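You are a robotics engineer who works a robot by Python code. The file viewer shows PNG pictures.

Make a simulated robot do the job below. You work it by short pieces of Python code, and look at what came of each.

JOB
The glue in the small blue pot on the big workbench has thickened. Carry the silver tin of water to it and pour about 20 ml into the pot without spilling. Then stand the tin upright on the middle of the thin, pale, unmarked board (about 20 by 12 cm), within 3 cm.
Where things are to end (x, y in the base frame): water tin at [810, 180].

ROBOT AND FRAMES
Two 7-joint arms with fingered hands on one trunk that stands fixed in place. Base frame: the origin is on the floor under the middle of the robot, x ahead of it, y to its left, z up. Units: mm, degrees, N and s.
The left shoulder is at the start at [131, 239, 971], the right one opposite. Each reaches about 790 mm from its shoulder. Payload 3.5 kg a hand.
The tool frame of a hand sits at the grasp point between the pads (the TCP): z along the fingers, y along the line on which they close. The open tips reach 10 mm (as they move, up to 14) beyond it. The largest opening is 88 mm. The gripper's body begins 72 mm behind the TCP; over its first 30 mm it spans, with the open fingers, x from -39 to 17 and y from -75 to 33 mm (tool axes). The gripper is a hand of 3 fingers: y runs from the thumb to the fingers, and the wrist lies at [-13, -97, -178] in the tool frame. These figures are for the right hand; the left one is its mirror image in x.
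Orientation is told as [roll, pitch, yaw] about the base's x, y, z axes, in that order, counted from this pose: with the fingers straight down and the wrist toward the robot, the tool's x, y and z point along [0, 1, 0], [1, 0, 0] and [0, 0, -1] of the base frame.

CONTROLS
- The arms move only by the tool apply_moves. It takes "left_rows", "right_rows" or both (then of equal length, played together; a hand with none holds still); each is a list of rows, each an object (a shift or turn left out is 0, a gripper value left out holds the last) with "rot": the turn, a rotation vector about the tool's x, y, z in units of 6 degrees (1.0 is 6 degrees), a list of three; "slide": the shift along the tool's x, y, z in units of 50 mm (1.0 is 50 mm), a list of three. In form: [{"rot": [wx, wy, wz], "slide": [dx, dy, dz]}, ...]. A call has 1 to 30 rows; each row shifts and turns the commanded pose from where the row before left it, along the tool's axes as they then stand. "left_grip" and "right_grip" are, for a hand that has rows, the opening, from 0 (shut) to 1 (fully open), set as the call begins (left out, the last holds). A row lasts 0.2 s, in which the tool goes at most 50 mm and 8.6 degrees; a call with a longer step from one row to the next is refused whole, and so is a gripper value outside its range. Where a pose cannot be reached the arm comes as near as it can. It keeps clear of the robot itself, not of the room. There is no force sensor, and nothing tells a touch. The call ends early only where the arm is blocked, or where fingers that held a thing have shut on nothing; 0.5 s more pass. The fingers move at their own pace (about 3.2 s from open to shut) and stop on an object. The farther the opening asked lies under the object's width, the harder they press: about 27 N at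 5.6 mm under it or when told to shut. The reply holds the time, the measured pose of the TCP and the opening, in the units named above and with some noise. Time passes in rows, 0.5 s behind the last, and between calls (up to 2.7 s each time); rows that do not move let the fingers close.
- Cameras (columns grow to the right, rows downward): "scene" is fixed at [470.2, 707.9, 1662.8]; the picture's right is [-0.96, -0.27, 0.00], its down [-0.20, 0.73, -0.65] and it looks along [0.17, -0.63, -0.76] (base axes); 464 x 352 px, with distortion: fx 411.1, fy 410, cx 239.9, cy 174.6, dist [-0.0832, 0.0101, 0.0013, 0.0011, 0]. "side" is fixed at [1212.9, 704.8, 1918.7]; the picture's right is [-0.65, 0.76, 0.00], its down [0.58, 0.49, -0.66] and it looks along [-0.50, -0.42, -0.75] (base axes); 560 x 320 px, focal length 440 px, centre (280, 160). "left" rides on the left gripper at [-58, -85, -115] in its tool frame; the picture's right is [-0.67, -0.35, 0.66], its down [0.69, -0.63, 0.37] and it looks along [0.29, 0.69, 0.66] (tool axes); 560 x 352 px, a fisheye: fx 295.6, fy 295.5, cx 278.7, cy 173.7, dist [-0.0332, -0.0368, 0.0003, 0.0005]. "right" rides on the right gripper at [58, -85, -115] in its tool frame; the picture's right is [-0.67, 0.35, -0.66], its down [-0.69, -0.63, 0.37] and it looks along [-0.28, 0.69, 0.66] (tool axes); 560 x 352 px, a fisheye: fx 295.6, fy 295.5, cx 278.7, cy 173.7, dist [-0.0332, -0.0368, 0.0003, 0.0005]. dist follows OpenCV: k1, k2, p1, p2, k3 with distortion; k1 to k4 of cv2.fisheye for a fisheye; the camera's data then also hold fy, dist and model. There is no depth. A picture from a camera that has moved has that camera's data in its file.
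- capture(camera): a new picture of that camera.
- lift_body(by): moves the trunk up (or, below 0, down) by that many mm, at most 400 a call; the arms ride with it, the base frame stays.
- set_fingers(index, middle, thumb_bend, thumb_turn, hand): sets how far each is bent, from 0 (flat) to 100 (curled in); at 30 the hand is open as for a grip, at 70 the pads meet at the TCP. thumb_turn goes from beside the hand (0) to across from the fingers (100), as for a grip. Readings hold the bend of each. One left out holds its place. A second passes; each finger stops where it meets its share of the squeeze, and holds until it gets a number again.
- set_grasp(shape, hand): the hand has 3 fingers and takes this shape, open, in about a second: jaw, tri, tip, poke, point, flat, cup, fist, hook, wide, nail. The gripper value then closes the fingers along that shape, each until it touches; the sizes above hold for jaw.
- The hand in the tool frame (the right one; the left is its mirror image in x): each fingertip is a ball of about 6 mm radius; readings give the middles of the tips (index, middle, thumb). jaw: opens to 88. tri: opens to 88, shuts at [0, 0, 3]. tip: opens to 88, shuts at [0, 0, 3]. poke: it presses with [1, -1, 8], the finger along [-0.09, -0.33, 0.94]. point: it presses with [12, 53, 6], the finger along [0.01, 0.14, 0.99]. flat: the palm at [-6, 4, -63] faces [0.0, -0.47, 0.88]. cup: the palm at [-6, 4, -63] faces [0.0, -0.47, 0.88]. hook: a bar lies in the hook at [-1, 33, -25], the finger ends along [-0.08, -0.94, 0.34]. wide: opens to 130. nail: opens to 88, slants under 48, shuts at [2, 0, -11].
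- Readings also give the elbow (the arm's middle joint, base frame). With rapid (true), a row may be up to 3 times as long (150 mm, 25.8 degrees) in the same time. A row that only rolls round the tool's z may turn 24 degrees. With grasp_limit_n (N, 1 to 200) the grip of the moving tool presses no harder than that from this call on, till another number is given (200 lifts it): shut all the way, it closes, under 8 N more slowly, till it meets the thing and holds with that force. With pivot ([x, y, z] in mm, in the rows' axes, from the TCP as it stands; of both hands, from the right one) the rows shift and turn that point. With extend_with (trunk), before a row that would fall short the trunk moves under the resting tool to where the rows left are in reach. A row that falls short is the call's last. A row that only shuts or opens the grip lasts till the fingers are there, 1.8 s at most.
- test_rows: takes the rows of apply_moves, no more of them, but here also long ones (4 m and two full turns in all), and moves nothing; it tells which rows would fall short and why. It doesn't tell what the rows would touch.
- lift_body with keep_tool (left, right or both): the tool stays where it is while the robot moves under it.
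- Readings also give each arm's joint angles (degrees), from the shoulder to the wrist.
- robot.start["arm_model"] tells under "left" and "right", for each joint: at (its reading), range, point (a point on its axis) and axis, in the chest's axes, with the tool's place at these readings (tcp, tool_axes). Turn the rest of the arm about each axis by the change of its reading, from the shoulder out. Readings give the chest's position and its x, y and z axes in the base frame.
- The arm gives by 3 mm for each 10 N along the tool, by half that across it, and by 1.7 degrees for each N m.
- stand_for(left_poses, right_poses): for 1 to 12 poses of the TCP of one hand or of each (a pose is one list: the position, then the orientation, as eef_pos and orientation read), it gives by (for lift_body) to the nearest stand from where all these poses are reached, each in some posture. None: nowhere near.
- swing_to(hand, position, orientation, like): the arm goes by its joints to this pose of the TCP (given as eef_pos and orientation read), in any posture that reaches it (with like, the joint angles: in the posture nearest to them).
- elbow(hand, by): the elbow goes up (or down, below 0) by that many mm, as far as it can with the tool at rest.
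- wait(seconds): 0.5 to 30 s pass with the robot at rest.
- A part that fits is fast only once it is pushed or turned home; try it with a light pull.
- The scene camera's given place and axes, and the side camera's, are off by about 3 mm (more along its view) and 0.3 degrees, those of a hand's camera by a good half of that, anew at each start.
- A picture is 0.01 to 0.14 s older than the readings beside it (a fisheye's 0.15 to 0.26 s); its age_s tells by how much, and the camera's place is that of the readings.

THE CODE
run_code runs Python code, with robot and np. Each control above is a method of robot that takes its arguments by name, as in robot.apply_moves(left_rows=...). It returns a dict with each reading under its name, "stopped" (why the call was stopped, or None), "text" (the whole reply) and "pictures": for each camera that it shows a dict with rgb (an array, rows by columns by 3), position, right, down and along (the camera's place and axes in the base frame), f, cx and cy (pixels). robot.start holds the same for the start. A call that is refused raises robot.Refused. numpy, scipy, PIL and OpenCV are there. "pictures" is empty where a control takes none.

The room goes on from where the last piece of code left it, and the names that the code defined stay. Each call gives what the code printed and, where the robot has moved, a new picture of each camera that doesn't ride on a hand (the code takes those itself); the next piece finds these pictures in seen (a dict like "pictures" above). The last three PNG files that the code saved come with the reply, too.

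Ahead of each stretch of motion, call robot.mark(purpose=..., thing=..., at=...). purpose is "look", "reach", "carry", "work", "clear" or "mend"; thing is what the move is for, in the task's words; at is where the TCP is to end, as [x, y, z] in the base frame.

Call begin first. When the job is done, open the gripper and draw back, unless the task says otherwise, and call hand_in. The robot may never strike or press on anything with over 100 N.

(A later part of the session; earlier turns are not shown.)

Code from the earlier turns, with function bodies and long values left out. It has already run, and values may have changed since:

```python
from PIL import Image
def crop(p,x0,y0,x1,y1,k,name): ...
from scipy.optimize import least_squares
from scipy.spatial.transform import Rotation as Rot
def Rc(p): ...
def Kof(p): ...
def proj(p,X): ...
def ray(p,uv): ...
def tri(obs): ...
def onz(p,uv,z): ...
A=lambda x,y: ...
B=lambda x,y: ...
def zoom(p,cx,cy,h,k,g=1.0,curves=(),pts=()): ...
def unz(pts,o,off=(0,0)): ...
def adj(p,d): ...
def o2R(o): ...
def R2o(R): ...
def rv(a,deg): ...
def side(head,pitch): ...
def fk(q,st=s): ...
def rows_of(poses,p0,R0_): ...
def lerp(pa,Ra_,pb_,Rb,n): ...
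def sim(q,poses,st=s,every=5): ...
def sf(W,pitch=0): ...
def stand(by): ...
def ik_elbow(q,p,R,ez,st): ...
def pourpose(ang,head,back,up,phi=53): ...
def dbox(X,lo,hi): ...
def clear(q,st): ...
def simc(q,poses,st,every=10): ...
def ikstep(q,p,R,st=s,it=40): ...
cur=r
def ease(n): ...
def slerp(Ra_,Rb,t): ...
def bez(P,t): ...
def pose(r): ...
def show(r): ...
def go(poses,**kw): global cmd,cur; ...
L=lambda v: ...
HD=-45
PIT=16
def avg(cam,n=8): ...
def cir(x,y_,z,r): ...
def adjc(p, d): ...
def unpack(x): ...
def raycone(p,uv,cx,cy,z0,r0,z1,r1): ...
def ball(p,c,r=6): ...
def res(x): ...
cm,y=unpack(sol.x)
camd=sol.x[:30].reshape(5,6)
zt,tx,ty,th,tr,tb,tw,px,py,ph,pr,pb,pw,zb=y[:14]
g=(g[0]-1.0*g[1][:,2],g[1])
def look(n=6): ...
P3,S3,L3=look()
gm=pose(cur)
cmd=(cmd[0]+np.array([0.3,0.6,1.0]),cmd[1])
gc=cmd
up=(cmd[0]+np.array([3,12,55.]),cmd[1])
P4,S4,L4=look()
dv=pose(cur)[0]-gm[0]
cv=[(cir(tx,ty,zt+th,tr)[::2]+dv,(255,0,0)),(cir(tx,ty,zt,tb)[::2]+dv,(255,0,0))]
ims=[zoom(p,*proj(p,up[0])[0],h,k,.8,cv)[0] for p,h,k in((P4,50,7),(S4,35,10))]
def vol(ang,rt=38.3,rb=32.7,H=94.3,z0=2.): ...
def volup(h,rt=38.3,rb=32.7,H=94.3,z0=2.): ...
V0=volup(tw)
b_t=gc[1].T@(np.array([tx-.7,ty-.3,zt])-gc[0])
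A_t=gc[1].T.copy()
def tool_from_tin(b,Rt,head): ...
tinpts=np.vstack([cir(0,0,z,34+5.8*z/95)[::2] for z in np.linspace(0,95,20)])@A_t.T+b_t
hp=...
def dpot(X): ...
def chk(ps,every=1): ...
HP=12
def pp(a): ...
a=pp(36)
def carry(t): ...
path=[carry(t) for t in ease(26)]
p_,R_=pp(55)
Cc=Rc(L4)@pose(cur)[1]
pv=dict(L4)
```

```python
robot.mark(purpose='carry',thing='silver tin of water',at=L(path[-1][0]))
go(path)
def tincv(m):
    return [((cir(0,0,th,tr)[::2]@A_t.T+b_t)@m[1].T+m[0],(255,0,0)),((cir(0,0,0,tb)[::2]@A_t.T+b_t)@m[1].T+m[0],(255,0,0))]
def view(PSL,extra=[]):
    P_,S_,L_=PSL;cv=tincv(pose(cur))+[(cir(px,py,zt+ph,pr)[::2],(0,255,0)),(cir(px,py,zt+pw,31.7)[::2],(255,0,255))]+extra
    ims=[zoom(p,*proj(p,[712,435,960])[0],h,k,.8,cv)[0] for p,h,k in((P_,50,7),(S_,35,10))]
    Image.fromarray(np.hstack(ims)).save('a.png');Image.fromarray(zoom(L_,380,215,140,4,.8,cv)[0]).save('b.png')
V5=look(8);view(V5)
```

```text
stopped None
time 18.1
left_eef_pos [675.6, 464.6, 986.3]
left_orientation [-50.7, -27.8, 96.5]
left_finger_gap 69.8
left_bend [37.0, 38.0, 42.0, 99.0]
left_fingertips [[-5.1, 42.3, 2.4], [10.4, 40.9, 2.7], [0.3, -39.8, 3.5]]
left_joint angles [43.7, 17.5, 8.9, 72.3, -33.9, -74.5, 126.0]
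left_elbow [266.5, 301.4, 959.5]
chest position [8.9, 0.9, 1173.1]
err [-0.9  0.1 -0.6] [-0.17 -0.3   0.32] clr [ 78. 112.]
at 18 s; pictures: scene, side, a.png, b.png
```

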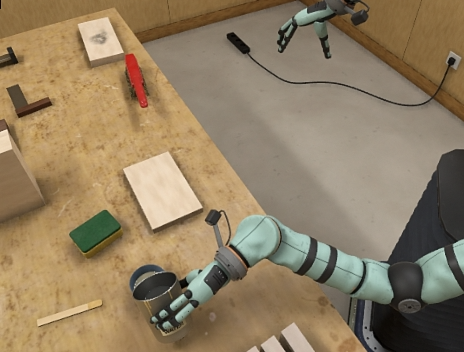

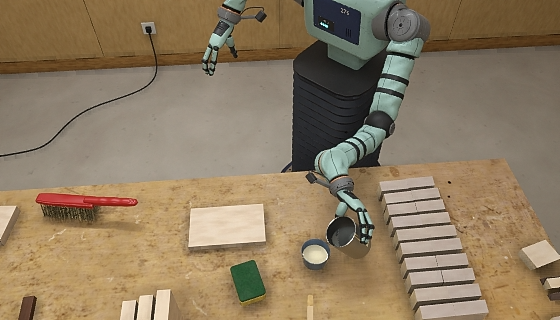

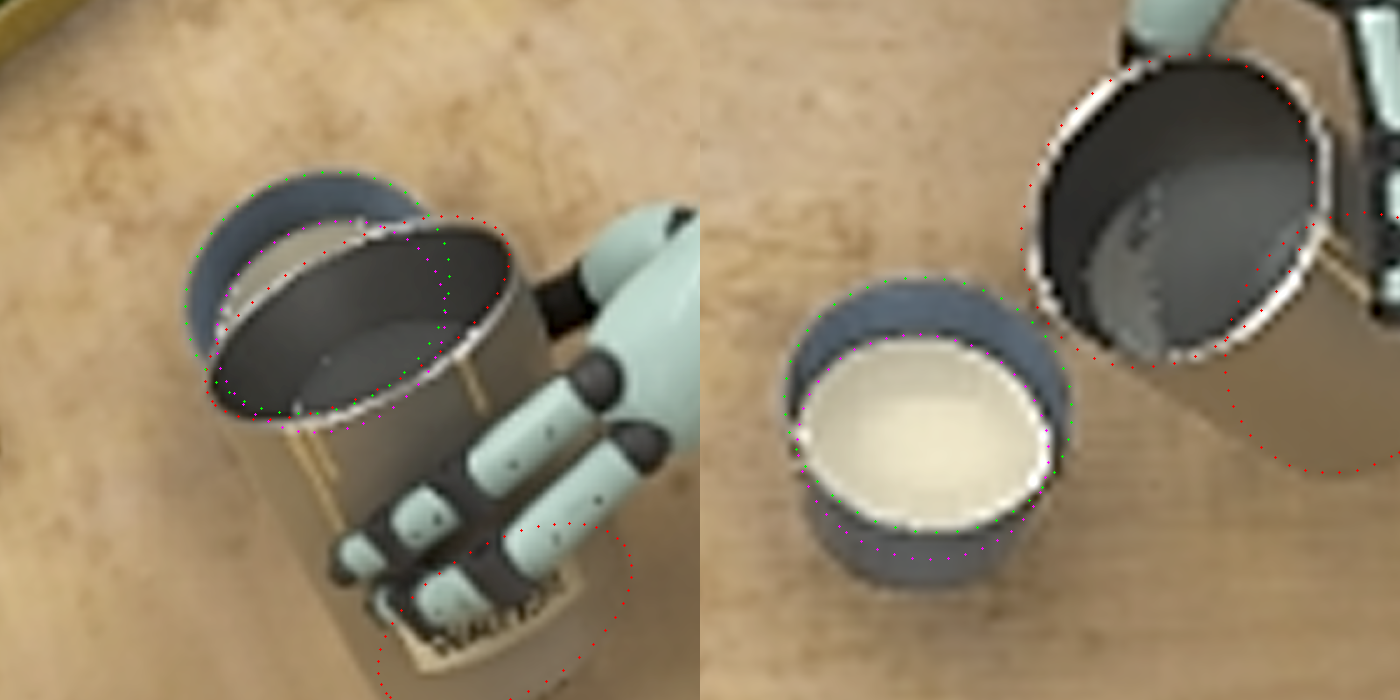

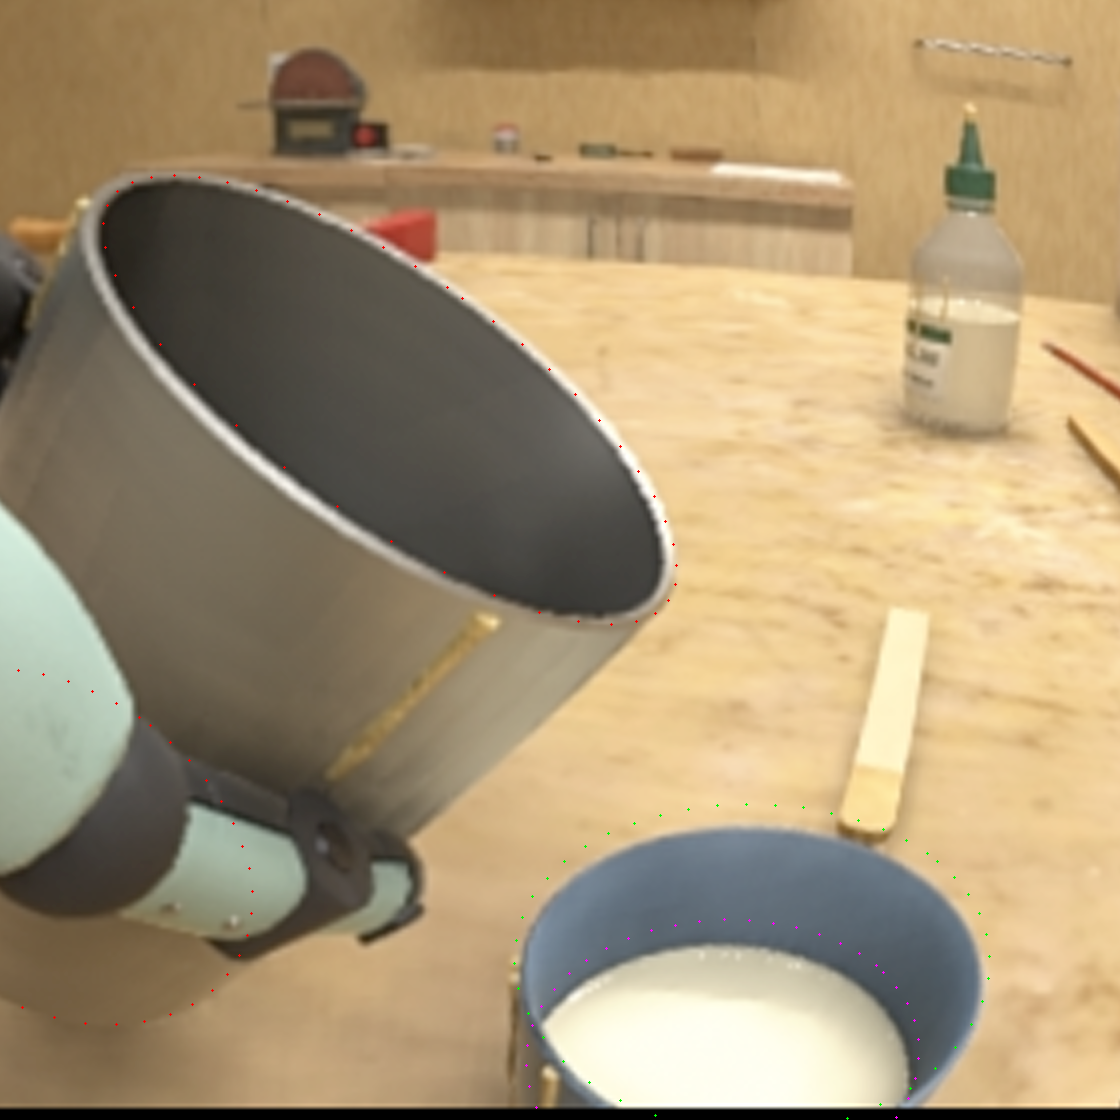

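```python
from scipy.ndimage import map_coordinates,gaussian_filter1d
def samp(p,uv):
    im=p['rgb'].astype(float);return np.stack([map_coordinates(im[...,c],[uv[:,1],uv[:,0]],order=1,mode='nearest') for c in range(3)],1)
RO=36.0;RI=34.6;TAP=(35.8-30.2)/41.2
def potfit(p,c0,spanr=(-110,110),spang=(-45,45),fixz=False,dbg=None):
    c=np.array(c0,float);v=c-p['position'];a0=np.arctan2(v[1],v[0])
    for it,w in enumerate((9,4)):
        E=[]
        for a in a0+np.radians(np.arange(spanr[0],spanr[1]+1,4)):
            r=np.linspace(RO-w,RO+w,91);uv=proj(p,c+np.c_[r*np.cos(a),r*np.sin(a),0*r])
            if uv[:,1].max()>p['rgb'].shape[0]-2:continue
            f=samp(p,uv);f=f[:,0]-f[:,2]*.5;gd=gaussian_filter1d(f,3,order=1);E.append(uv[np.argmax(gd)])
        E=np.array(E)
        def rr(x):
            z=c0[2] if fixz else x[2];X=onz(p,E,z);return np.r_[np.hypot(X[:,0]-x[0],X[:,1]-x[1])-RO,(x[2]-c0[2])*.02]
        so=least_squares(rr,c,loss='cauchy',f_scale=.4);c=so.x
    D=[];G=[]
    for a in a0+np.radians(np.arange(spang[0],spang[1]+1,3)):
        d=np.linspace(6,30,241);r=RI-TAP*d;uv=proj(p,c+np.c_[r*np.cos(a),r*np.sin(a),-d])
        gd=gaussian_filter1d(samp(p,uv)[:,0],5,order=1);i=np.argmax(gd);wv=np.maximum(0,gd-.5*gd[i]);D.append((wv*d).sum()/wv.sum());G.append(uv[i])
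    return c,np.median(D),np.std(D),np.median(np.abs(so.fun))
def ml(d0,d1): d=np.linspace(d1,d0,50);return np.trapezoid(np.pi*(RI-TAP*d)**2,d)/1e3
c0=[px,py,zt+ph]
fP=potfit(cm['P'],c0,fixz=True);fS=potfit(cm['S'],c0,fixz=True);print(fP,fS)
print(potfit(V5[0],c0,(-60,60),(-30,30),True),potfit(V5[1],c0,(-110,110),fixz=True))
fL=potfit(V5[2],[px,py,zt+ph-3]);print(fL)
print([(d,round(ml(fL[1],fL[1]-d),1)) for d in(2,4,5,6,7)])
```

```text
(array([734.47149986, 413.92710518, 942.62947502]), np.float64(21.30740698198928), np.float64(0.5576133836710857), np.float64(0.42576270879252576)) (array([735.57671421, 413.83538708, 942.62947502]), np.float64(21.561147145672425), np.float64(0.7187133353703075), np.float64(0.41985935411084796))
(array([734.61034158, 413.83399016, 942.62947502]), np.float64(21.656307581530026), np.float64(0.27925851455568046), np.float64(0.18971750520623587)) (array([735.56030827, 413.99095727, 942.62947502]), np.float64(21.42322285153789), np.float64(0.7176710903052261), np.float64(0.4360737266701662))
(array([736.01109982, 414.00979453, 937.16255539]), np.float64(22.834420682267407), np.float64(0.25990747112867296), np.float64(0.20283537652257166))
[(2, np.float64(6.3)), (4, np.float64(12.7)), (5, np.float64(15.9)), (6, np.float64(19.2)), (7, np.float64(22.5))]
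at 18 s; pictures: none, as the robot has not moved
```

```python
ang=36
def tilt(a1,n,hold=0):
    global ang
    ps=[pp(ang+(a1-ang)*t) for t in ease(n)];ps+=[ps[-1]]*hold;ang=a1;return go(ps)
def meas(n=6):
    V=look(n)
    for nm,f in(('scene',potfit(V[0],c0,(-60,60),(-30,30),True)),('side',potfit(V[1],c0,(-10,110),(0,45),True)),('hand',potfit(V[2],[px,py,zt+ph-4],(-110,5),(-50,-5))),('handz',potfit(V[2],[px,py,938.],(-110,5),(-50,-5),True))):
        print(nm,f[0].round(1),np.round(f[1:],2))
    return V
print(potfit(V5[1],c0,(-10,110),(0,45),True),potfit(V5[2],[px,py,zt+ph-4],(-110,5),(-50,-5)))
robot.mark(purpose='work',thing='pour water from the tin into the blue glue pot',at=L(pp(55.5)[0]))
tilt(50.5,14,2);V6=meas();view(V6)
```

```text
(array([735.0505102 , 414.17969194, 942.62947502]), np.float64(21.839549783531787), np.float64(0.9710345155990827), np.float64(0.4619251979541765)) (array([733.00052554, 412.25357867, 939.51657415]), np.float64(22.345075644115617), np.float64(0.06466213404566058), np.float64(0.057726245282200495))
stopped None
time 21.4
left_eef_pos [681.4, 458.5, 979.2]
left_orientation [-38.3, -38.2, 89.3]
left_finger_gap 70.7
left_bend [37.0, 38.0, 42.0, 99.0]
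left_fingertips [[-5.1, 42.3, 2.4], [10.4, 40.9, 2.7], [0.3, -39.8, 3.5]]
left_joint angles [45.9, 18.5, 4.8, 66.9, -36.7, -76.6, 119.1]
left_elbow [275.5, 303.3, 970.3]
chest position [8.9, 0.9, 1173.1]
err [-0.9 -1.  -0.5] [ 0.15 -0.34 -0.13] clr [ 78. 116.]
scene [734.6 413.8 942.6] [21.75  0.28  0.21]
side [735.  414.2 942.6] [21.95  0.97  0.4 ]
hand [736.1 411.9 940.8] [22.81  0.06  0.11]
handz [740.3 415.1 938. ] [23.64  0.09  0.18]
at 22 s; pictures: scene, side, a.png, b.png
```

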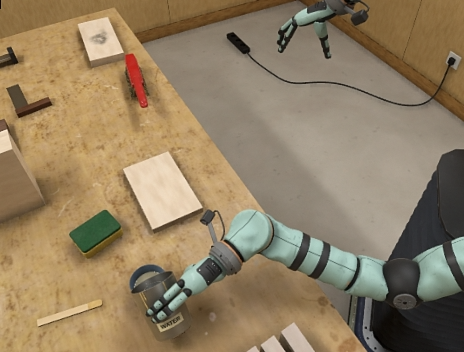

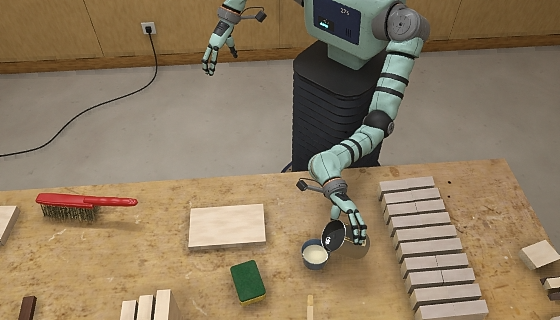

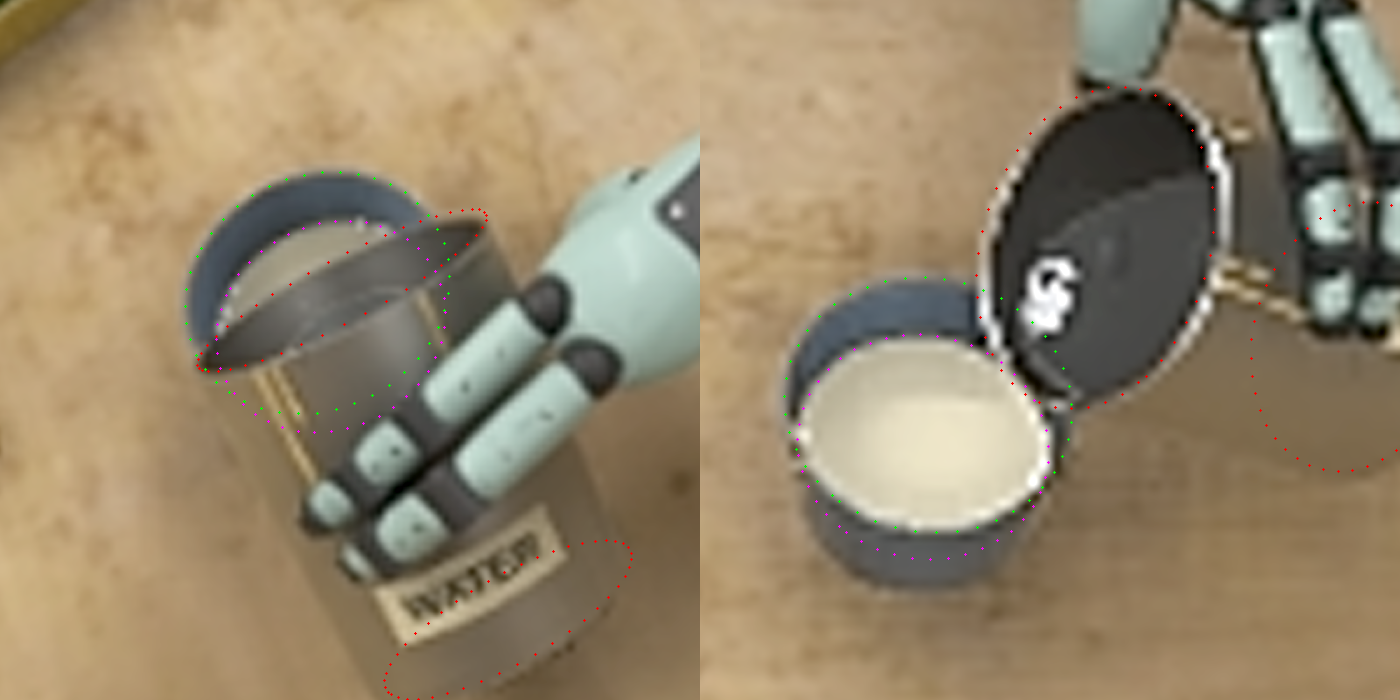

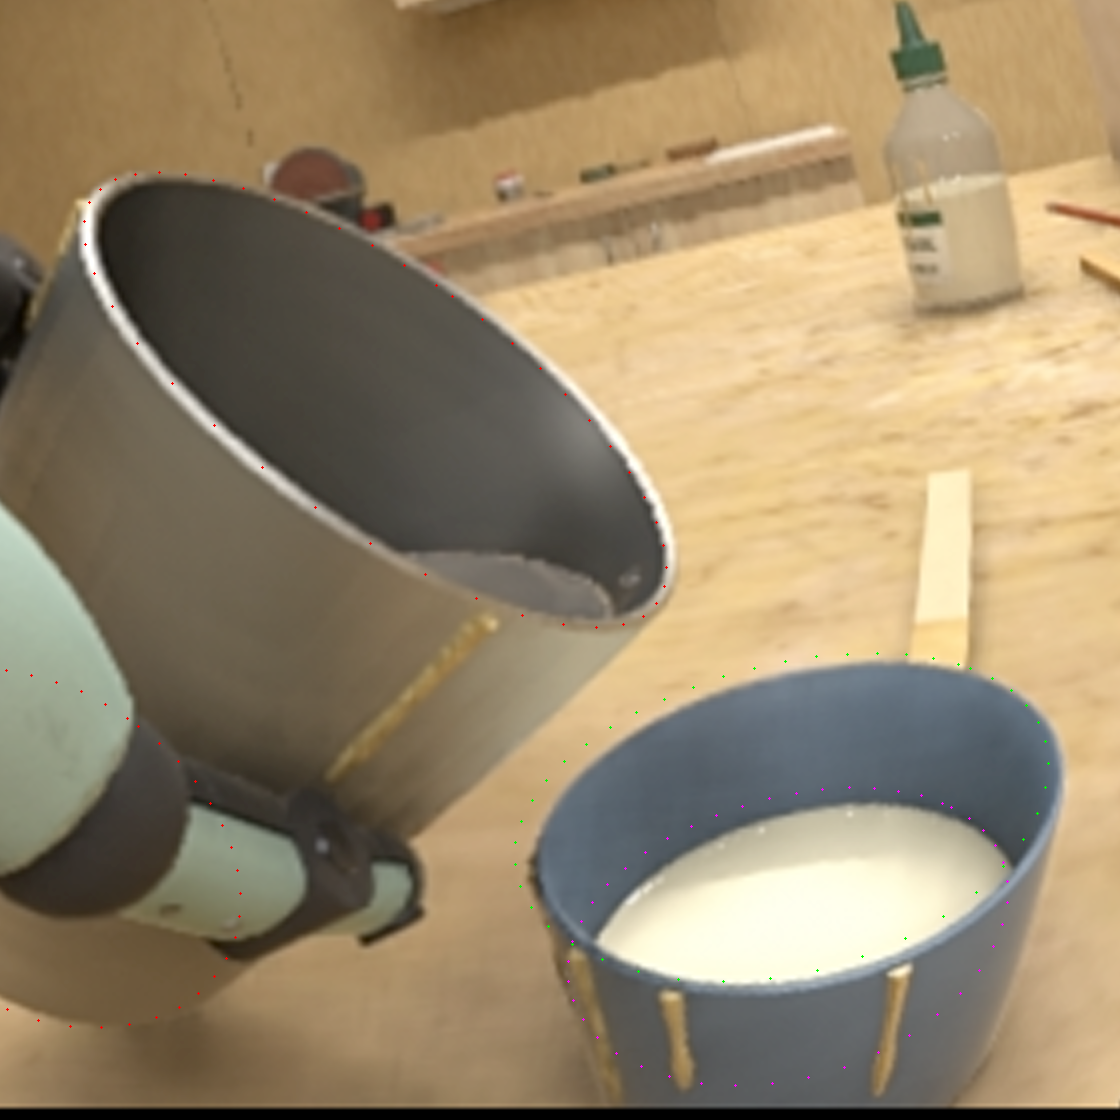

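```python
def pp(a): return pourpose(a,HP,np.interp(a,[20,36,48,50.5,53,60],[34,20,12,11.8,8.5,8.5]),np.interp(a,[20,36,48,52,60],[80,54,34,31,29]))
print(potfit(V6[2],[px,py,zt+ph-2],(-100,100),(-45,45)))
tilt(54.5,9,5);V7=meas(4);view(V7)
print(potfit(V7[2],[px,py,zt+ph-2],(-100,100),(-45,45)))
```

```text
(array([737.13456808, 412.65884455, 940.15081091]), np.float64(22.984237320971562), np.float64(0.08471890697246762), np.float64(0.10574175208599357))
stopped None
time 25.1
left_eef_pos [684.8, 456.9, 982.6]
left_orientation [-34.5, -40.5, 87.0]
left_finger_gap 70.7
left_bend [37.0, 38.0, 42.0, 99.0]
left_fingertips [[-5.1, 42.3, 2.4], [10.4, 40.9, 2.7], [0.3, -39.8, 3.5]]
left_joint angles [47.1, 18.7, 4.0, 65.3, -37.2, -77.4, 116.7]
left_elbow [277.8, 303.5, 974.3]
chest position [9.0, 0.9, 1173.1]
err [-0.3 -0.1  0.6] [-0.08 -0.49 -0.04] clr [ 81. 119.]
scene [734.6 413.8 942.6] [21.62  0.29  0.22]
side [734.9 414.1 942.6] [22.01  0.96  0.4 ]
hand [734.7 412.1 940.5] [22.75  0.09  0.09]
handz [738.2 415.  938. ] [23.44  0.09  0.18]
(array([735.9881966 , 413.28798594, 939.61093596]), np.float64(23.037874734437032), np.float64(0.08989693302654533), np.float64(0.10614392832771458))
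at 25 s; pictures: scene, side, a.png, b.png
```

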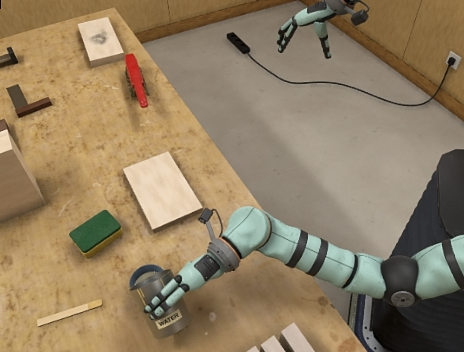

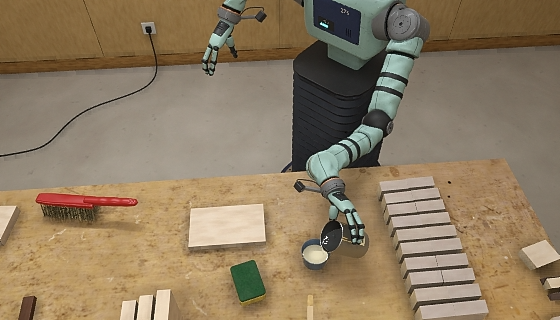

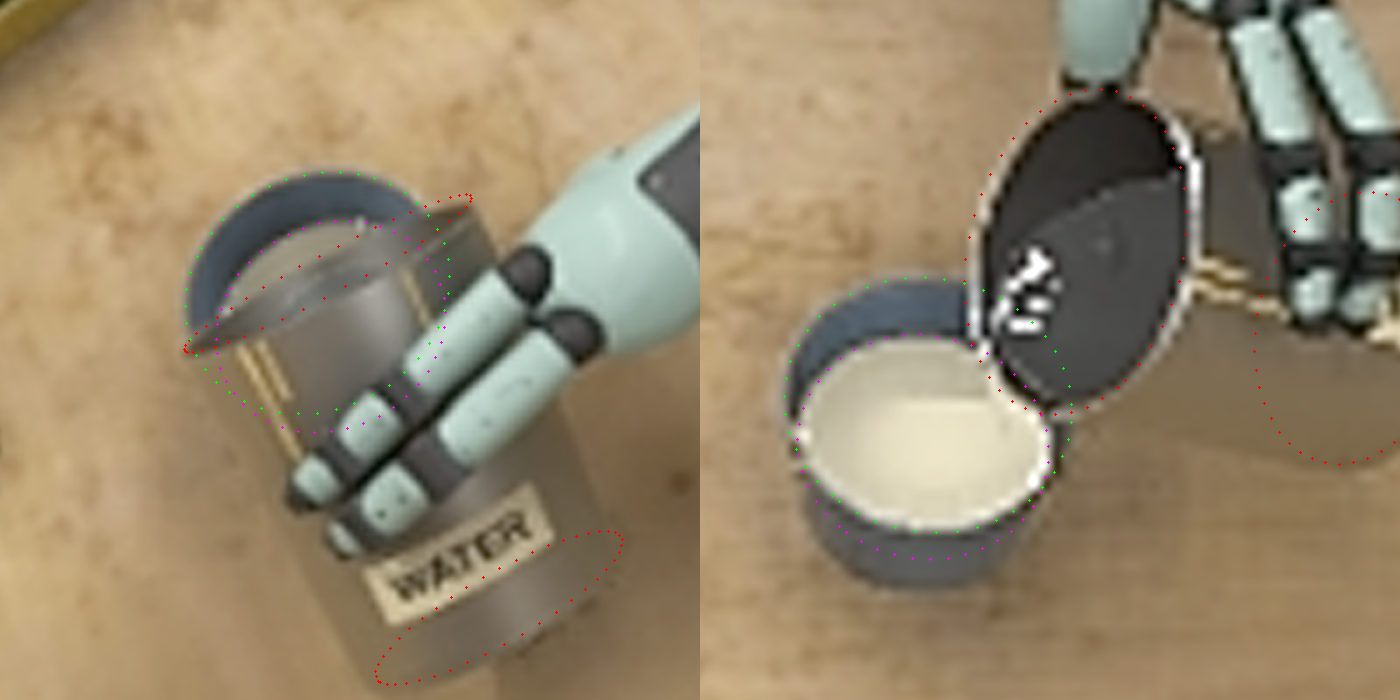

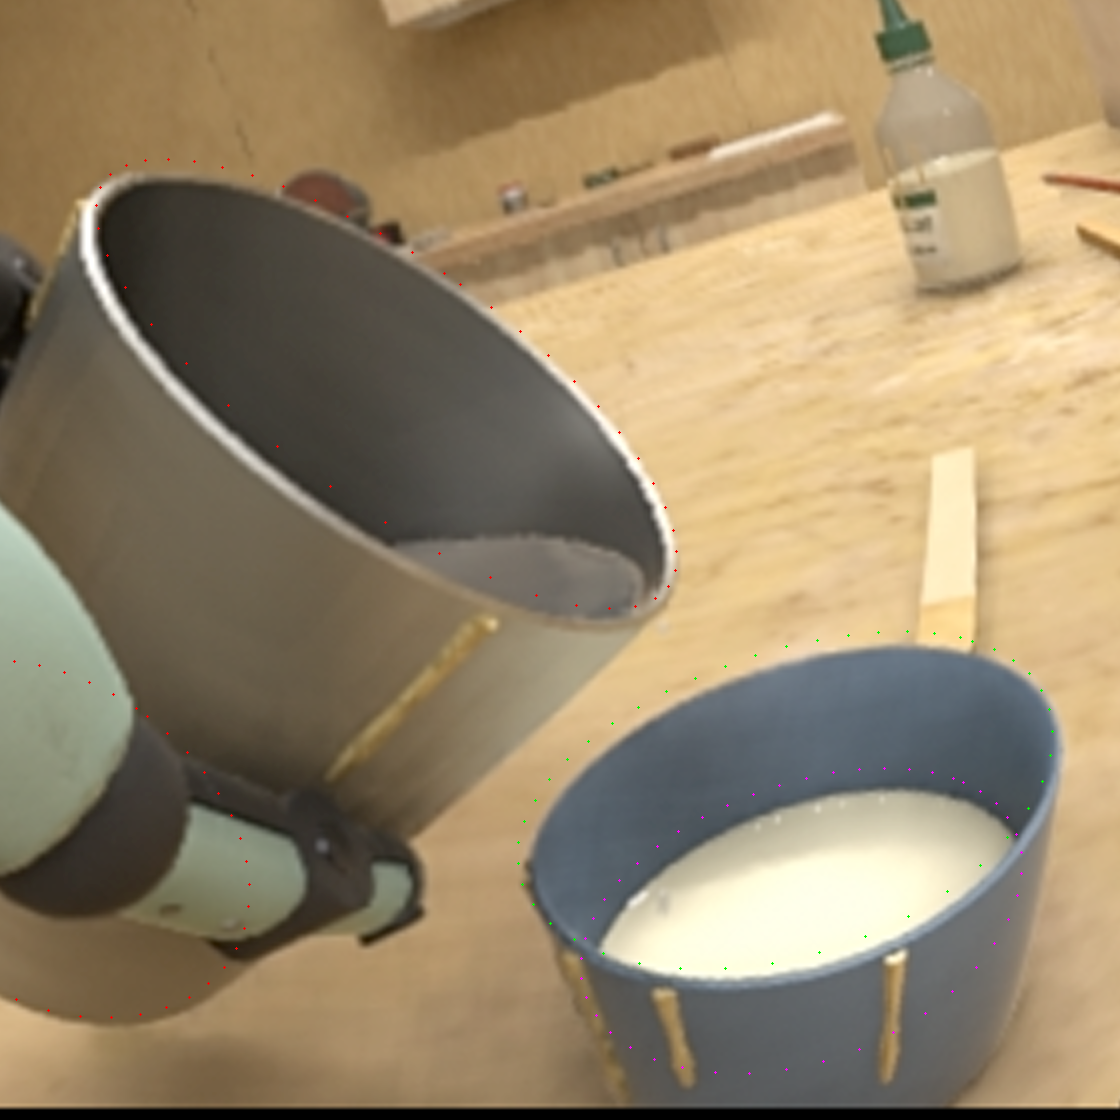

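```python
V8=meas(4);print(potfit(V8[2],[px,py,zt+ph-2],(-100,100),(-45,45)),V8[2]['r']['text'][:200])
Image.fromarray(np.hstack([zoom(V[2],420,275,75,5,.8)[0] for V in(V7,V8)])).save('a.png')
```

```text
scene [734.6 413.9 942.6] [21.61  0.3   0.24]
side [735.  414.2 942.6] [21.91  0.97  0.48]
hand [734.1 411.7 940.9] [22.66  0.09  0.09]
handz [738.2 415.  938. ] [23.38  0.1   0.13]
(array([735.92471698, 413.21097875, 939.65100442]), np.float64(23.025922176826693), np.float64(0.08849282235171721), np.float64(0.11469600881569164)) taken
at 25 s; pictures: a.png
```

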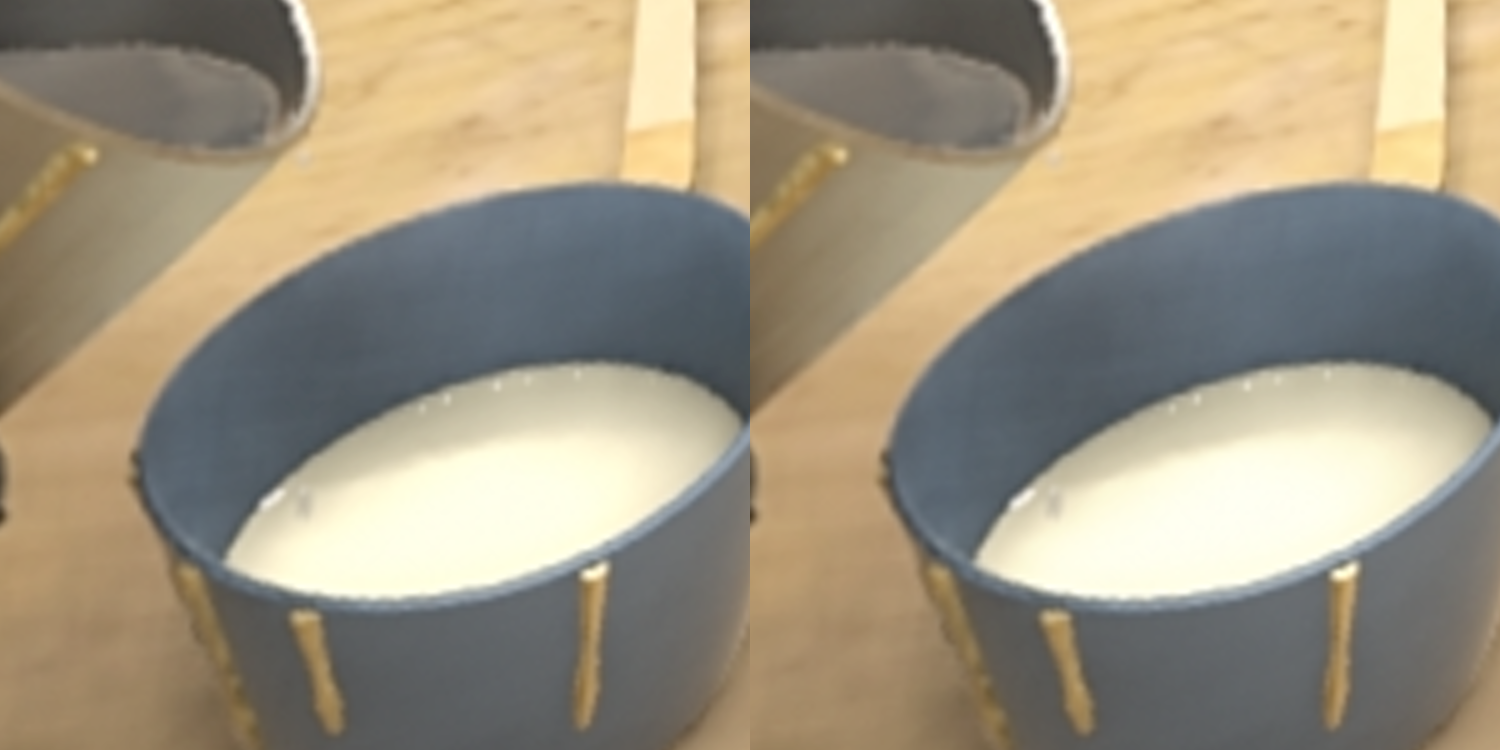

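```python
Lx=V8[2];cf=potfit(Lx,[px,py,zt+ph-2],(-100,100),(-45,45))[0]
dd=np.array([np.cos(np.radians(HP-53)),np.sin(np.radians(HP-53)),0]);nn=np.cross([0,0,1],dd)
def inplane(Lx,uv,cf):
    d=ray(Lx,uv);X=Lx['position']+d*(((cf-Lx['position'])@nn)/(d@nn))[:,None];return np.c_[(X-cf)@dd,X[:,2]-cf[2]].round(1)
print(inplane(Lx,unz([(303,120),(305,160),(305,500)],(345,200,5)),cf))
m=pose(cur);rim=(cir(0,0,th,tr)@A_t.T+b_t)@m[1].T+m[0];lip=rim[np.argmin(rim[:,2])];print(lip,(lip-cf)@dd,(lip-cf)@nn)
Image.fromarray(zoom(Lx,420,275,75,6,.8,[(lip-np.outer(np.arange(0,56,3),[0,0,1]),(255,0,0)),(cf-np.outer(np.arange(0,24,2),[0,0,1]),(0,0,255)),(cir(*cf,36),(0,255,0))])[0]).save('a.png')
```

```text
[[-12.3  30.5]
 [-13.   26.5]
 [-20.5 -13.4]]
[728.59418225 419.52969877 974.01395712] -9.677878110639332 -0.04046495989180793
at 25 s; pictures: a.png
```

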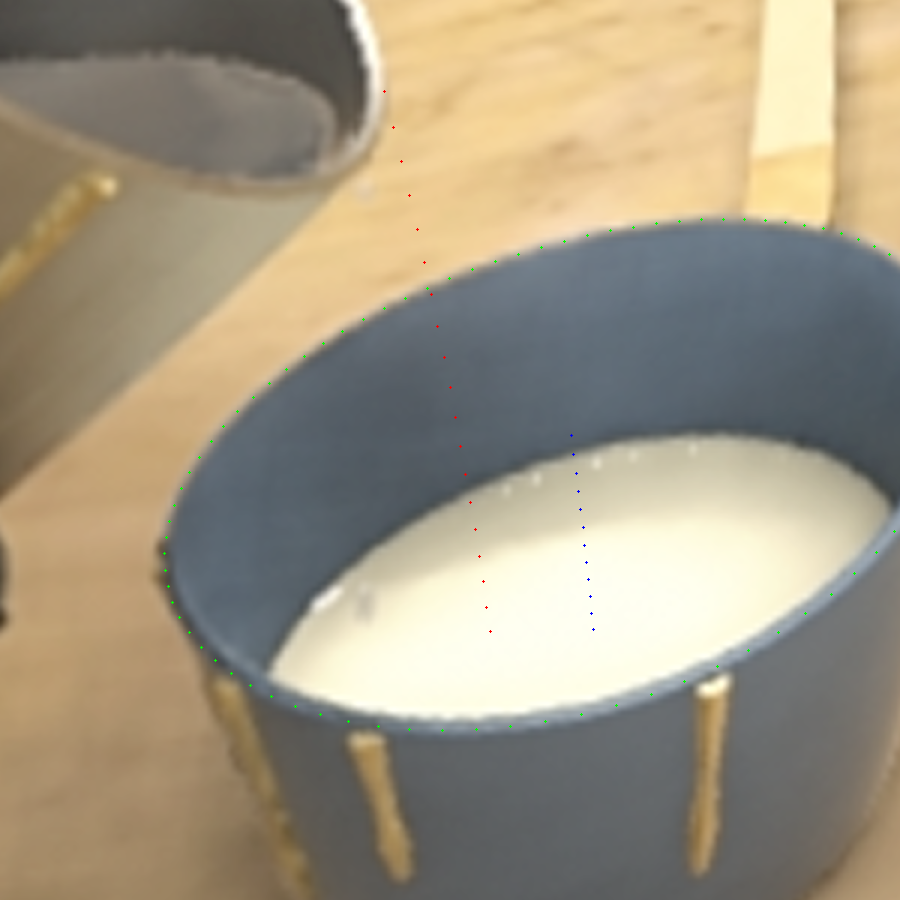

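```python
def pp(a): return pourpose(a,HP,np.interp(a,[20,36,48,54.5,56.2,62],[34,20,12,8.5,2,2]),np.interp(a,[20,36,48,54.5,56.2,62],[80,54,34,30.4,31.5,29]))
chk([pp(x) for x in(54.5,55.5,56.2,57,59)])
def hm(n=3):
    p=adjc(avg('left',n),camd[2]);f=potfit(p,[px,py,zt+ph-2],(-100,100),(-45,45));print('level',f[0].round(1),np.round(f[1:],2),'ml',round(ml(23.0,f[1]),1));p['cf']=f[0];return p
tilt(57,6,1);H1=hm()
Image.fromarray(zoom(H1,410,265,85,6,.8,[(H1['cf']-np.outer(np.arange(0,24,2),[0,0,1]),(0,0,255))])[0]).save('a.png')
```

```text
0 [685. 457. 982.] tilt 54.5 tin-pot 9.0 hand-pot 9.0 tin-z 21.0 hand-z 43.0
1 [688. 454. 984.] tilt 55.5 tin-pot 9.0 hand-pot 7.0 tin-z 23.0 hand-z 45.0
2 [690. 453. 985.] tilt 56.2 tin-pot 8.0 hand-pot 7.0 tin-z 25.0 hand-z 46.0
3 [690. 452. 985.] tilt 57.0 tin-pot 9.0 hand-pot 7.0 tin-z 26.0 hand-z 46.0
4 [691. 452. 986.] tilt 59.0 tin-pot 9.0 hand-pot 8.0 tin-z 28.0 hand-z 46.0
stopped None
time 26.6
left_eef_pos [689.0, 453.0, 985.0]
left_orientation [-31.3, -42.0, 84.9]
left_finger_gap 70.7
left_bend [37.0, 38.0, 42.0, 99.0]
left_fingertips [[-5.1, 42.3, 2.4], [10.4, 40.9, 2.7], [0.3, -39.8, 3.5]]
left_joint angles [48.7, 18.5, 3.3, 63.4, -37.7, -78.2, 115.2]
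left_elbow [284.1, 299.7, 981.8]
chest position [9.0, 0.8, 1173.1]
err [-1.4  0.5 -0.3] [-0.06 -0.09 -0.04] clr [ 85. 124.]
level [735.4 413.9 939.5] [21.94  0.53  0.15] ml 3.3
at 27 s; pictures: scene, side, a.png
```

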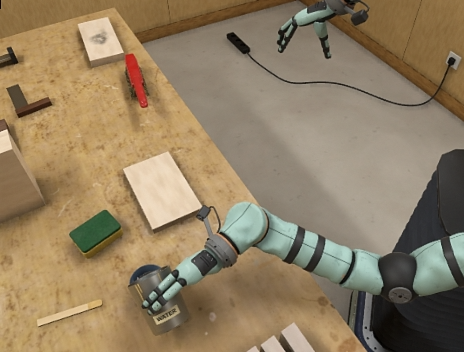

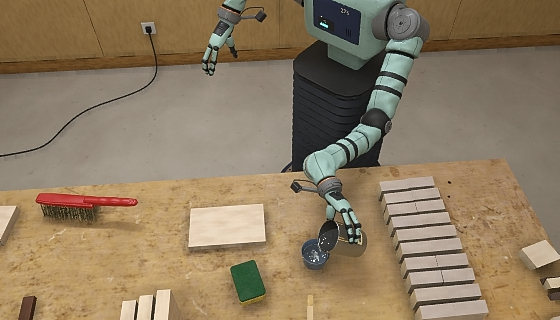

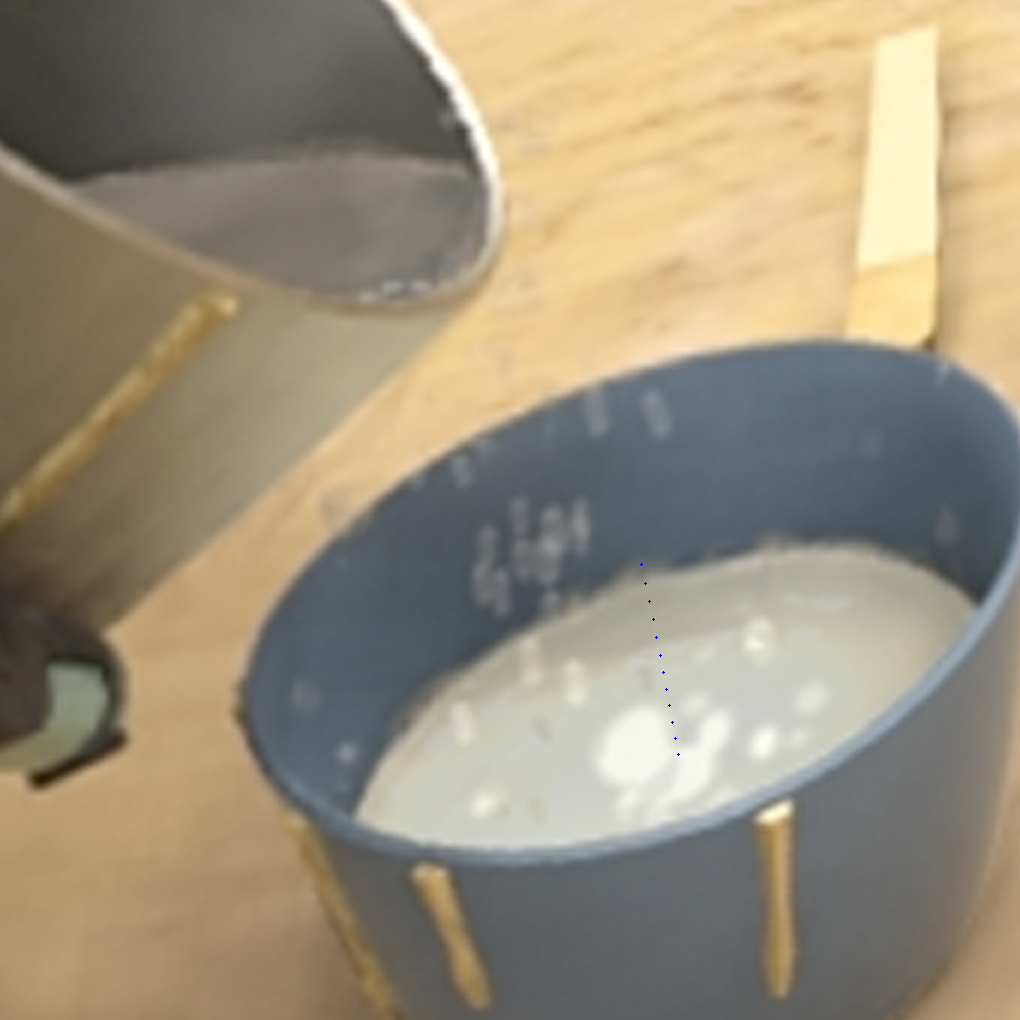

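```python
V9=look(2);H2=hm(2)
Image.fromarray(zoom(H2,410,265,85,6,.8)[0]).save('b.png')
Image.fromarray(np.hstack([zoom(p,*proj(p,[725,420,945])[0],h,k,.8)[0] for p,h,k in((V9[0],35,10),(V9[1],35,10))])).save('a.png')
```

```text
level [735.5 414.  939.5] [21.36  0.24  0.16] ml 5.1
at 32 s; pictures: b.png, a.png
```

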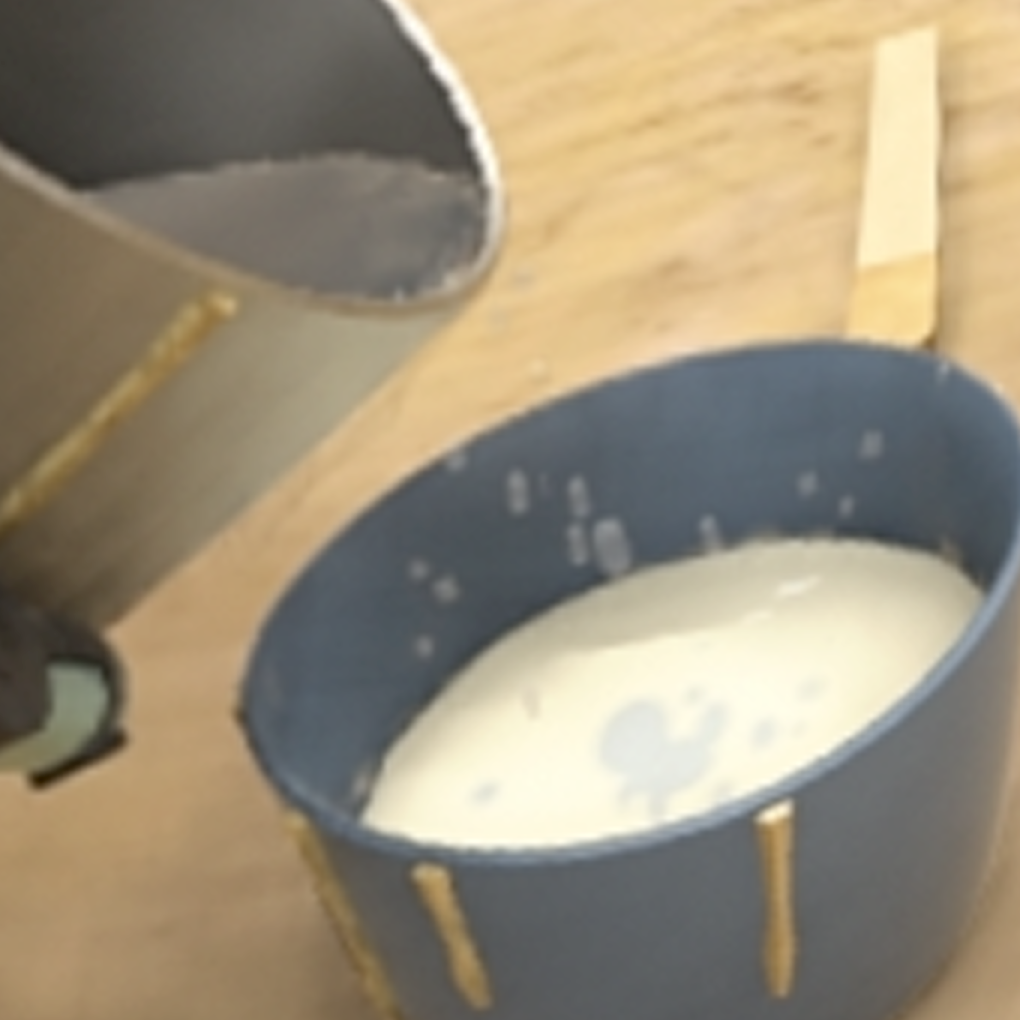

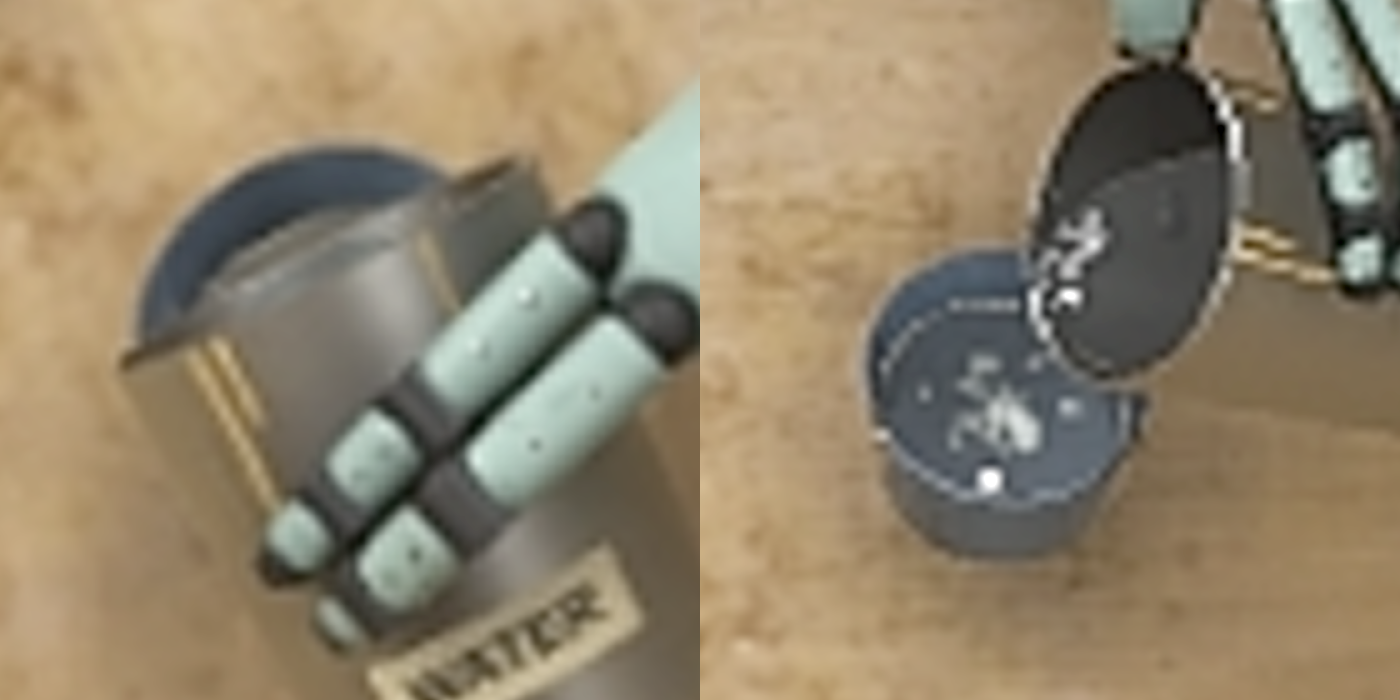

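```python
H3=hm(2);Image.fromarray(zoom(H3,410,265,85,6,.8)[0]).save('b.png');print(H3['r']['taken'],H3['age_s'])
```

```text
level [735.5 413.9 939.4] [20.71  1.37  0.14] ml 7.2
 0.24
at 35 s; pictures: b.png
```

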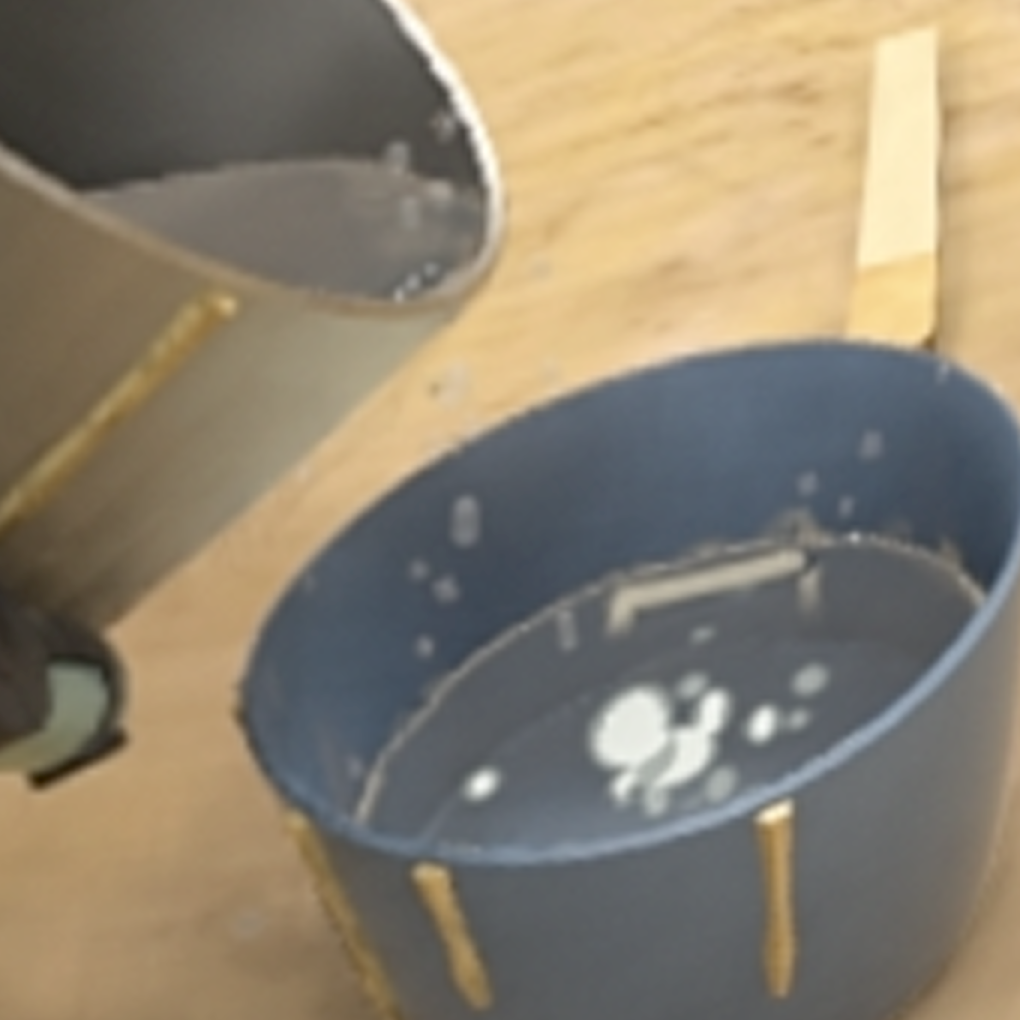

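```python
rimuv=unz([(150,176),(250,190),(350,228),(450,287),(550,370),(620,450),(662,520),(671,565),(655,607),(600,628),(540,622),(450,586),(350,528),(250,455),(160,367),(105,290),(90,235),(105,195)],(240,75,4))
Lr=V7[2];Cr=Rc(Lr);m7=pp(54.5)
def tinfr(x):
    Q=Rot.from_rotvec(np.radians([x[3],x[4],0])).as_matrix();A_=m7[1]@A_t@Q;c=m7[0]+m7[1]@(b_t+A_t@[0,0,th])+x[:3];return c,A_
def rr(x):
    c,A_=tinfr(x);d=ray(Lr,rimuv)@A_;o=(Lr['position']-c)@A_;X=o-d*(o[2]/d[:,2])[:,None];return np.r_[(np.hypot(X[:,0],X[:,1])-tr)/.3,x[:3]/4,x[3:]/.7]
so=least_squares(rr,np.zeros(5));print(so.x.round(2),so.fun.std());c_,A_=tinfr(so.x)
camT=Cr@A_;oT_=(Lr['position']-c_)@A_  # camera axes & place in the rim frame
def volplane(n,h):
    z=np.linspace(-92,0,400);r=38.3+5.6*z/94;s_=np.hypot(n[0],n[1]);x=np.clip(-(h-n[2]*z)/s_/r,-1,1)
    return np.trapezoid(r*r*(np.arccos(x)-x*np.sqrt(1-x*x)),z)/1e3
def tinvol(p,a):
    q=dict(p);q['position']=oT_;q['right'],q['down'],q['along']=camT
    n=(pp(a)[1]@m7[1].T@A_)[2];al=np.arctan2(-n[1],-n[0]);hl=-38.3*np.hypot(n[0],n[1]);hs=[]
    for b_ in al+np.radians(np.arange(30,66,2.)):
        h=hl+np.linspace(-7,8,151);u=np.array([np.cos(b_),np.sin(b_)])@n[:2];z=(h-38.3*u)/(n[2]+5.6/94*u);r=38.3+5.6*z/94
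        uv=proj(q,np.c_[r*np.cos(b_),r*np.sin(b_),z]);gd=gaussian_filter1d(samp(p,uv).mean(1),4,order=1);gd[z>-3]=0;hs.append(h[np.argmax(gd)])
    h=np.median(hs);return np.round([np.degrees(np.arccos(n[2])),h-hl,np.median(np.abs(np.array(hs)-h)),volplane(n,h)],2)
H4=hm(2)
for nm,p,a_ in(('V6',V6[2],50.5),('V7',V7[2],54.5),('H1',H1,57),('H2',H2,57),('H3',H3,57),('H4',H4,57)):print(nm,tinvol(p,a_))
Image.fromarray(zoom(H4,410,265,85,6,.8)[0]).save('b.png')
```

```text
[-1.29  0.79 -0.87 -0.65 -0.88] 0.9367462344757965
level [735.3 413.7 939.5] [20.08  0.82  0.11] ml 9.2
V6 [ 49.99   3.85   3.35 200.42]
V7 [ 53.99  -3.45   1.75 128.81]
H1 [ 56.49  -2.8    2.8  116.46]
H2 [ 56.49  -2.8    2.15 116.46]
H3 [ 56.49  -2.8    2.65 116.46]
H4 [ 56.49  -2.8    2.7  116.46]
at 38 s; pictures: b.png
```

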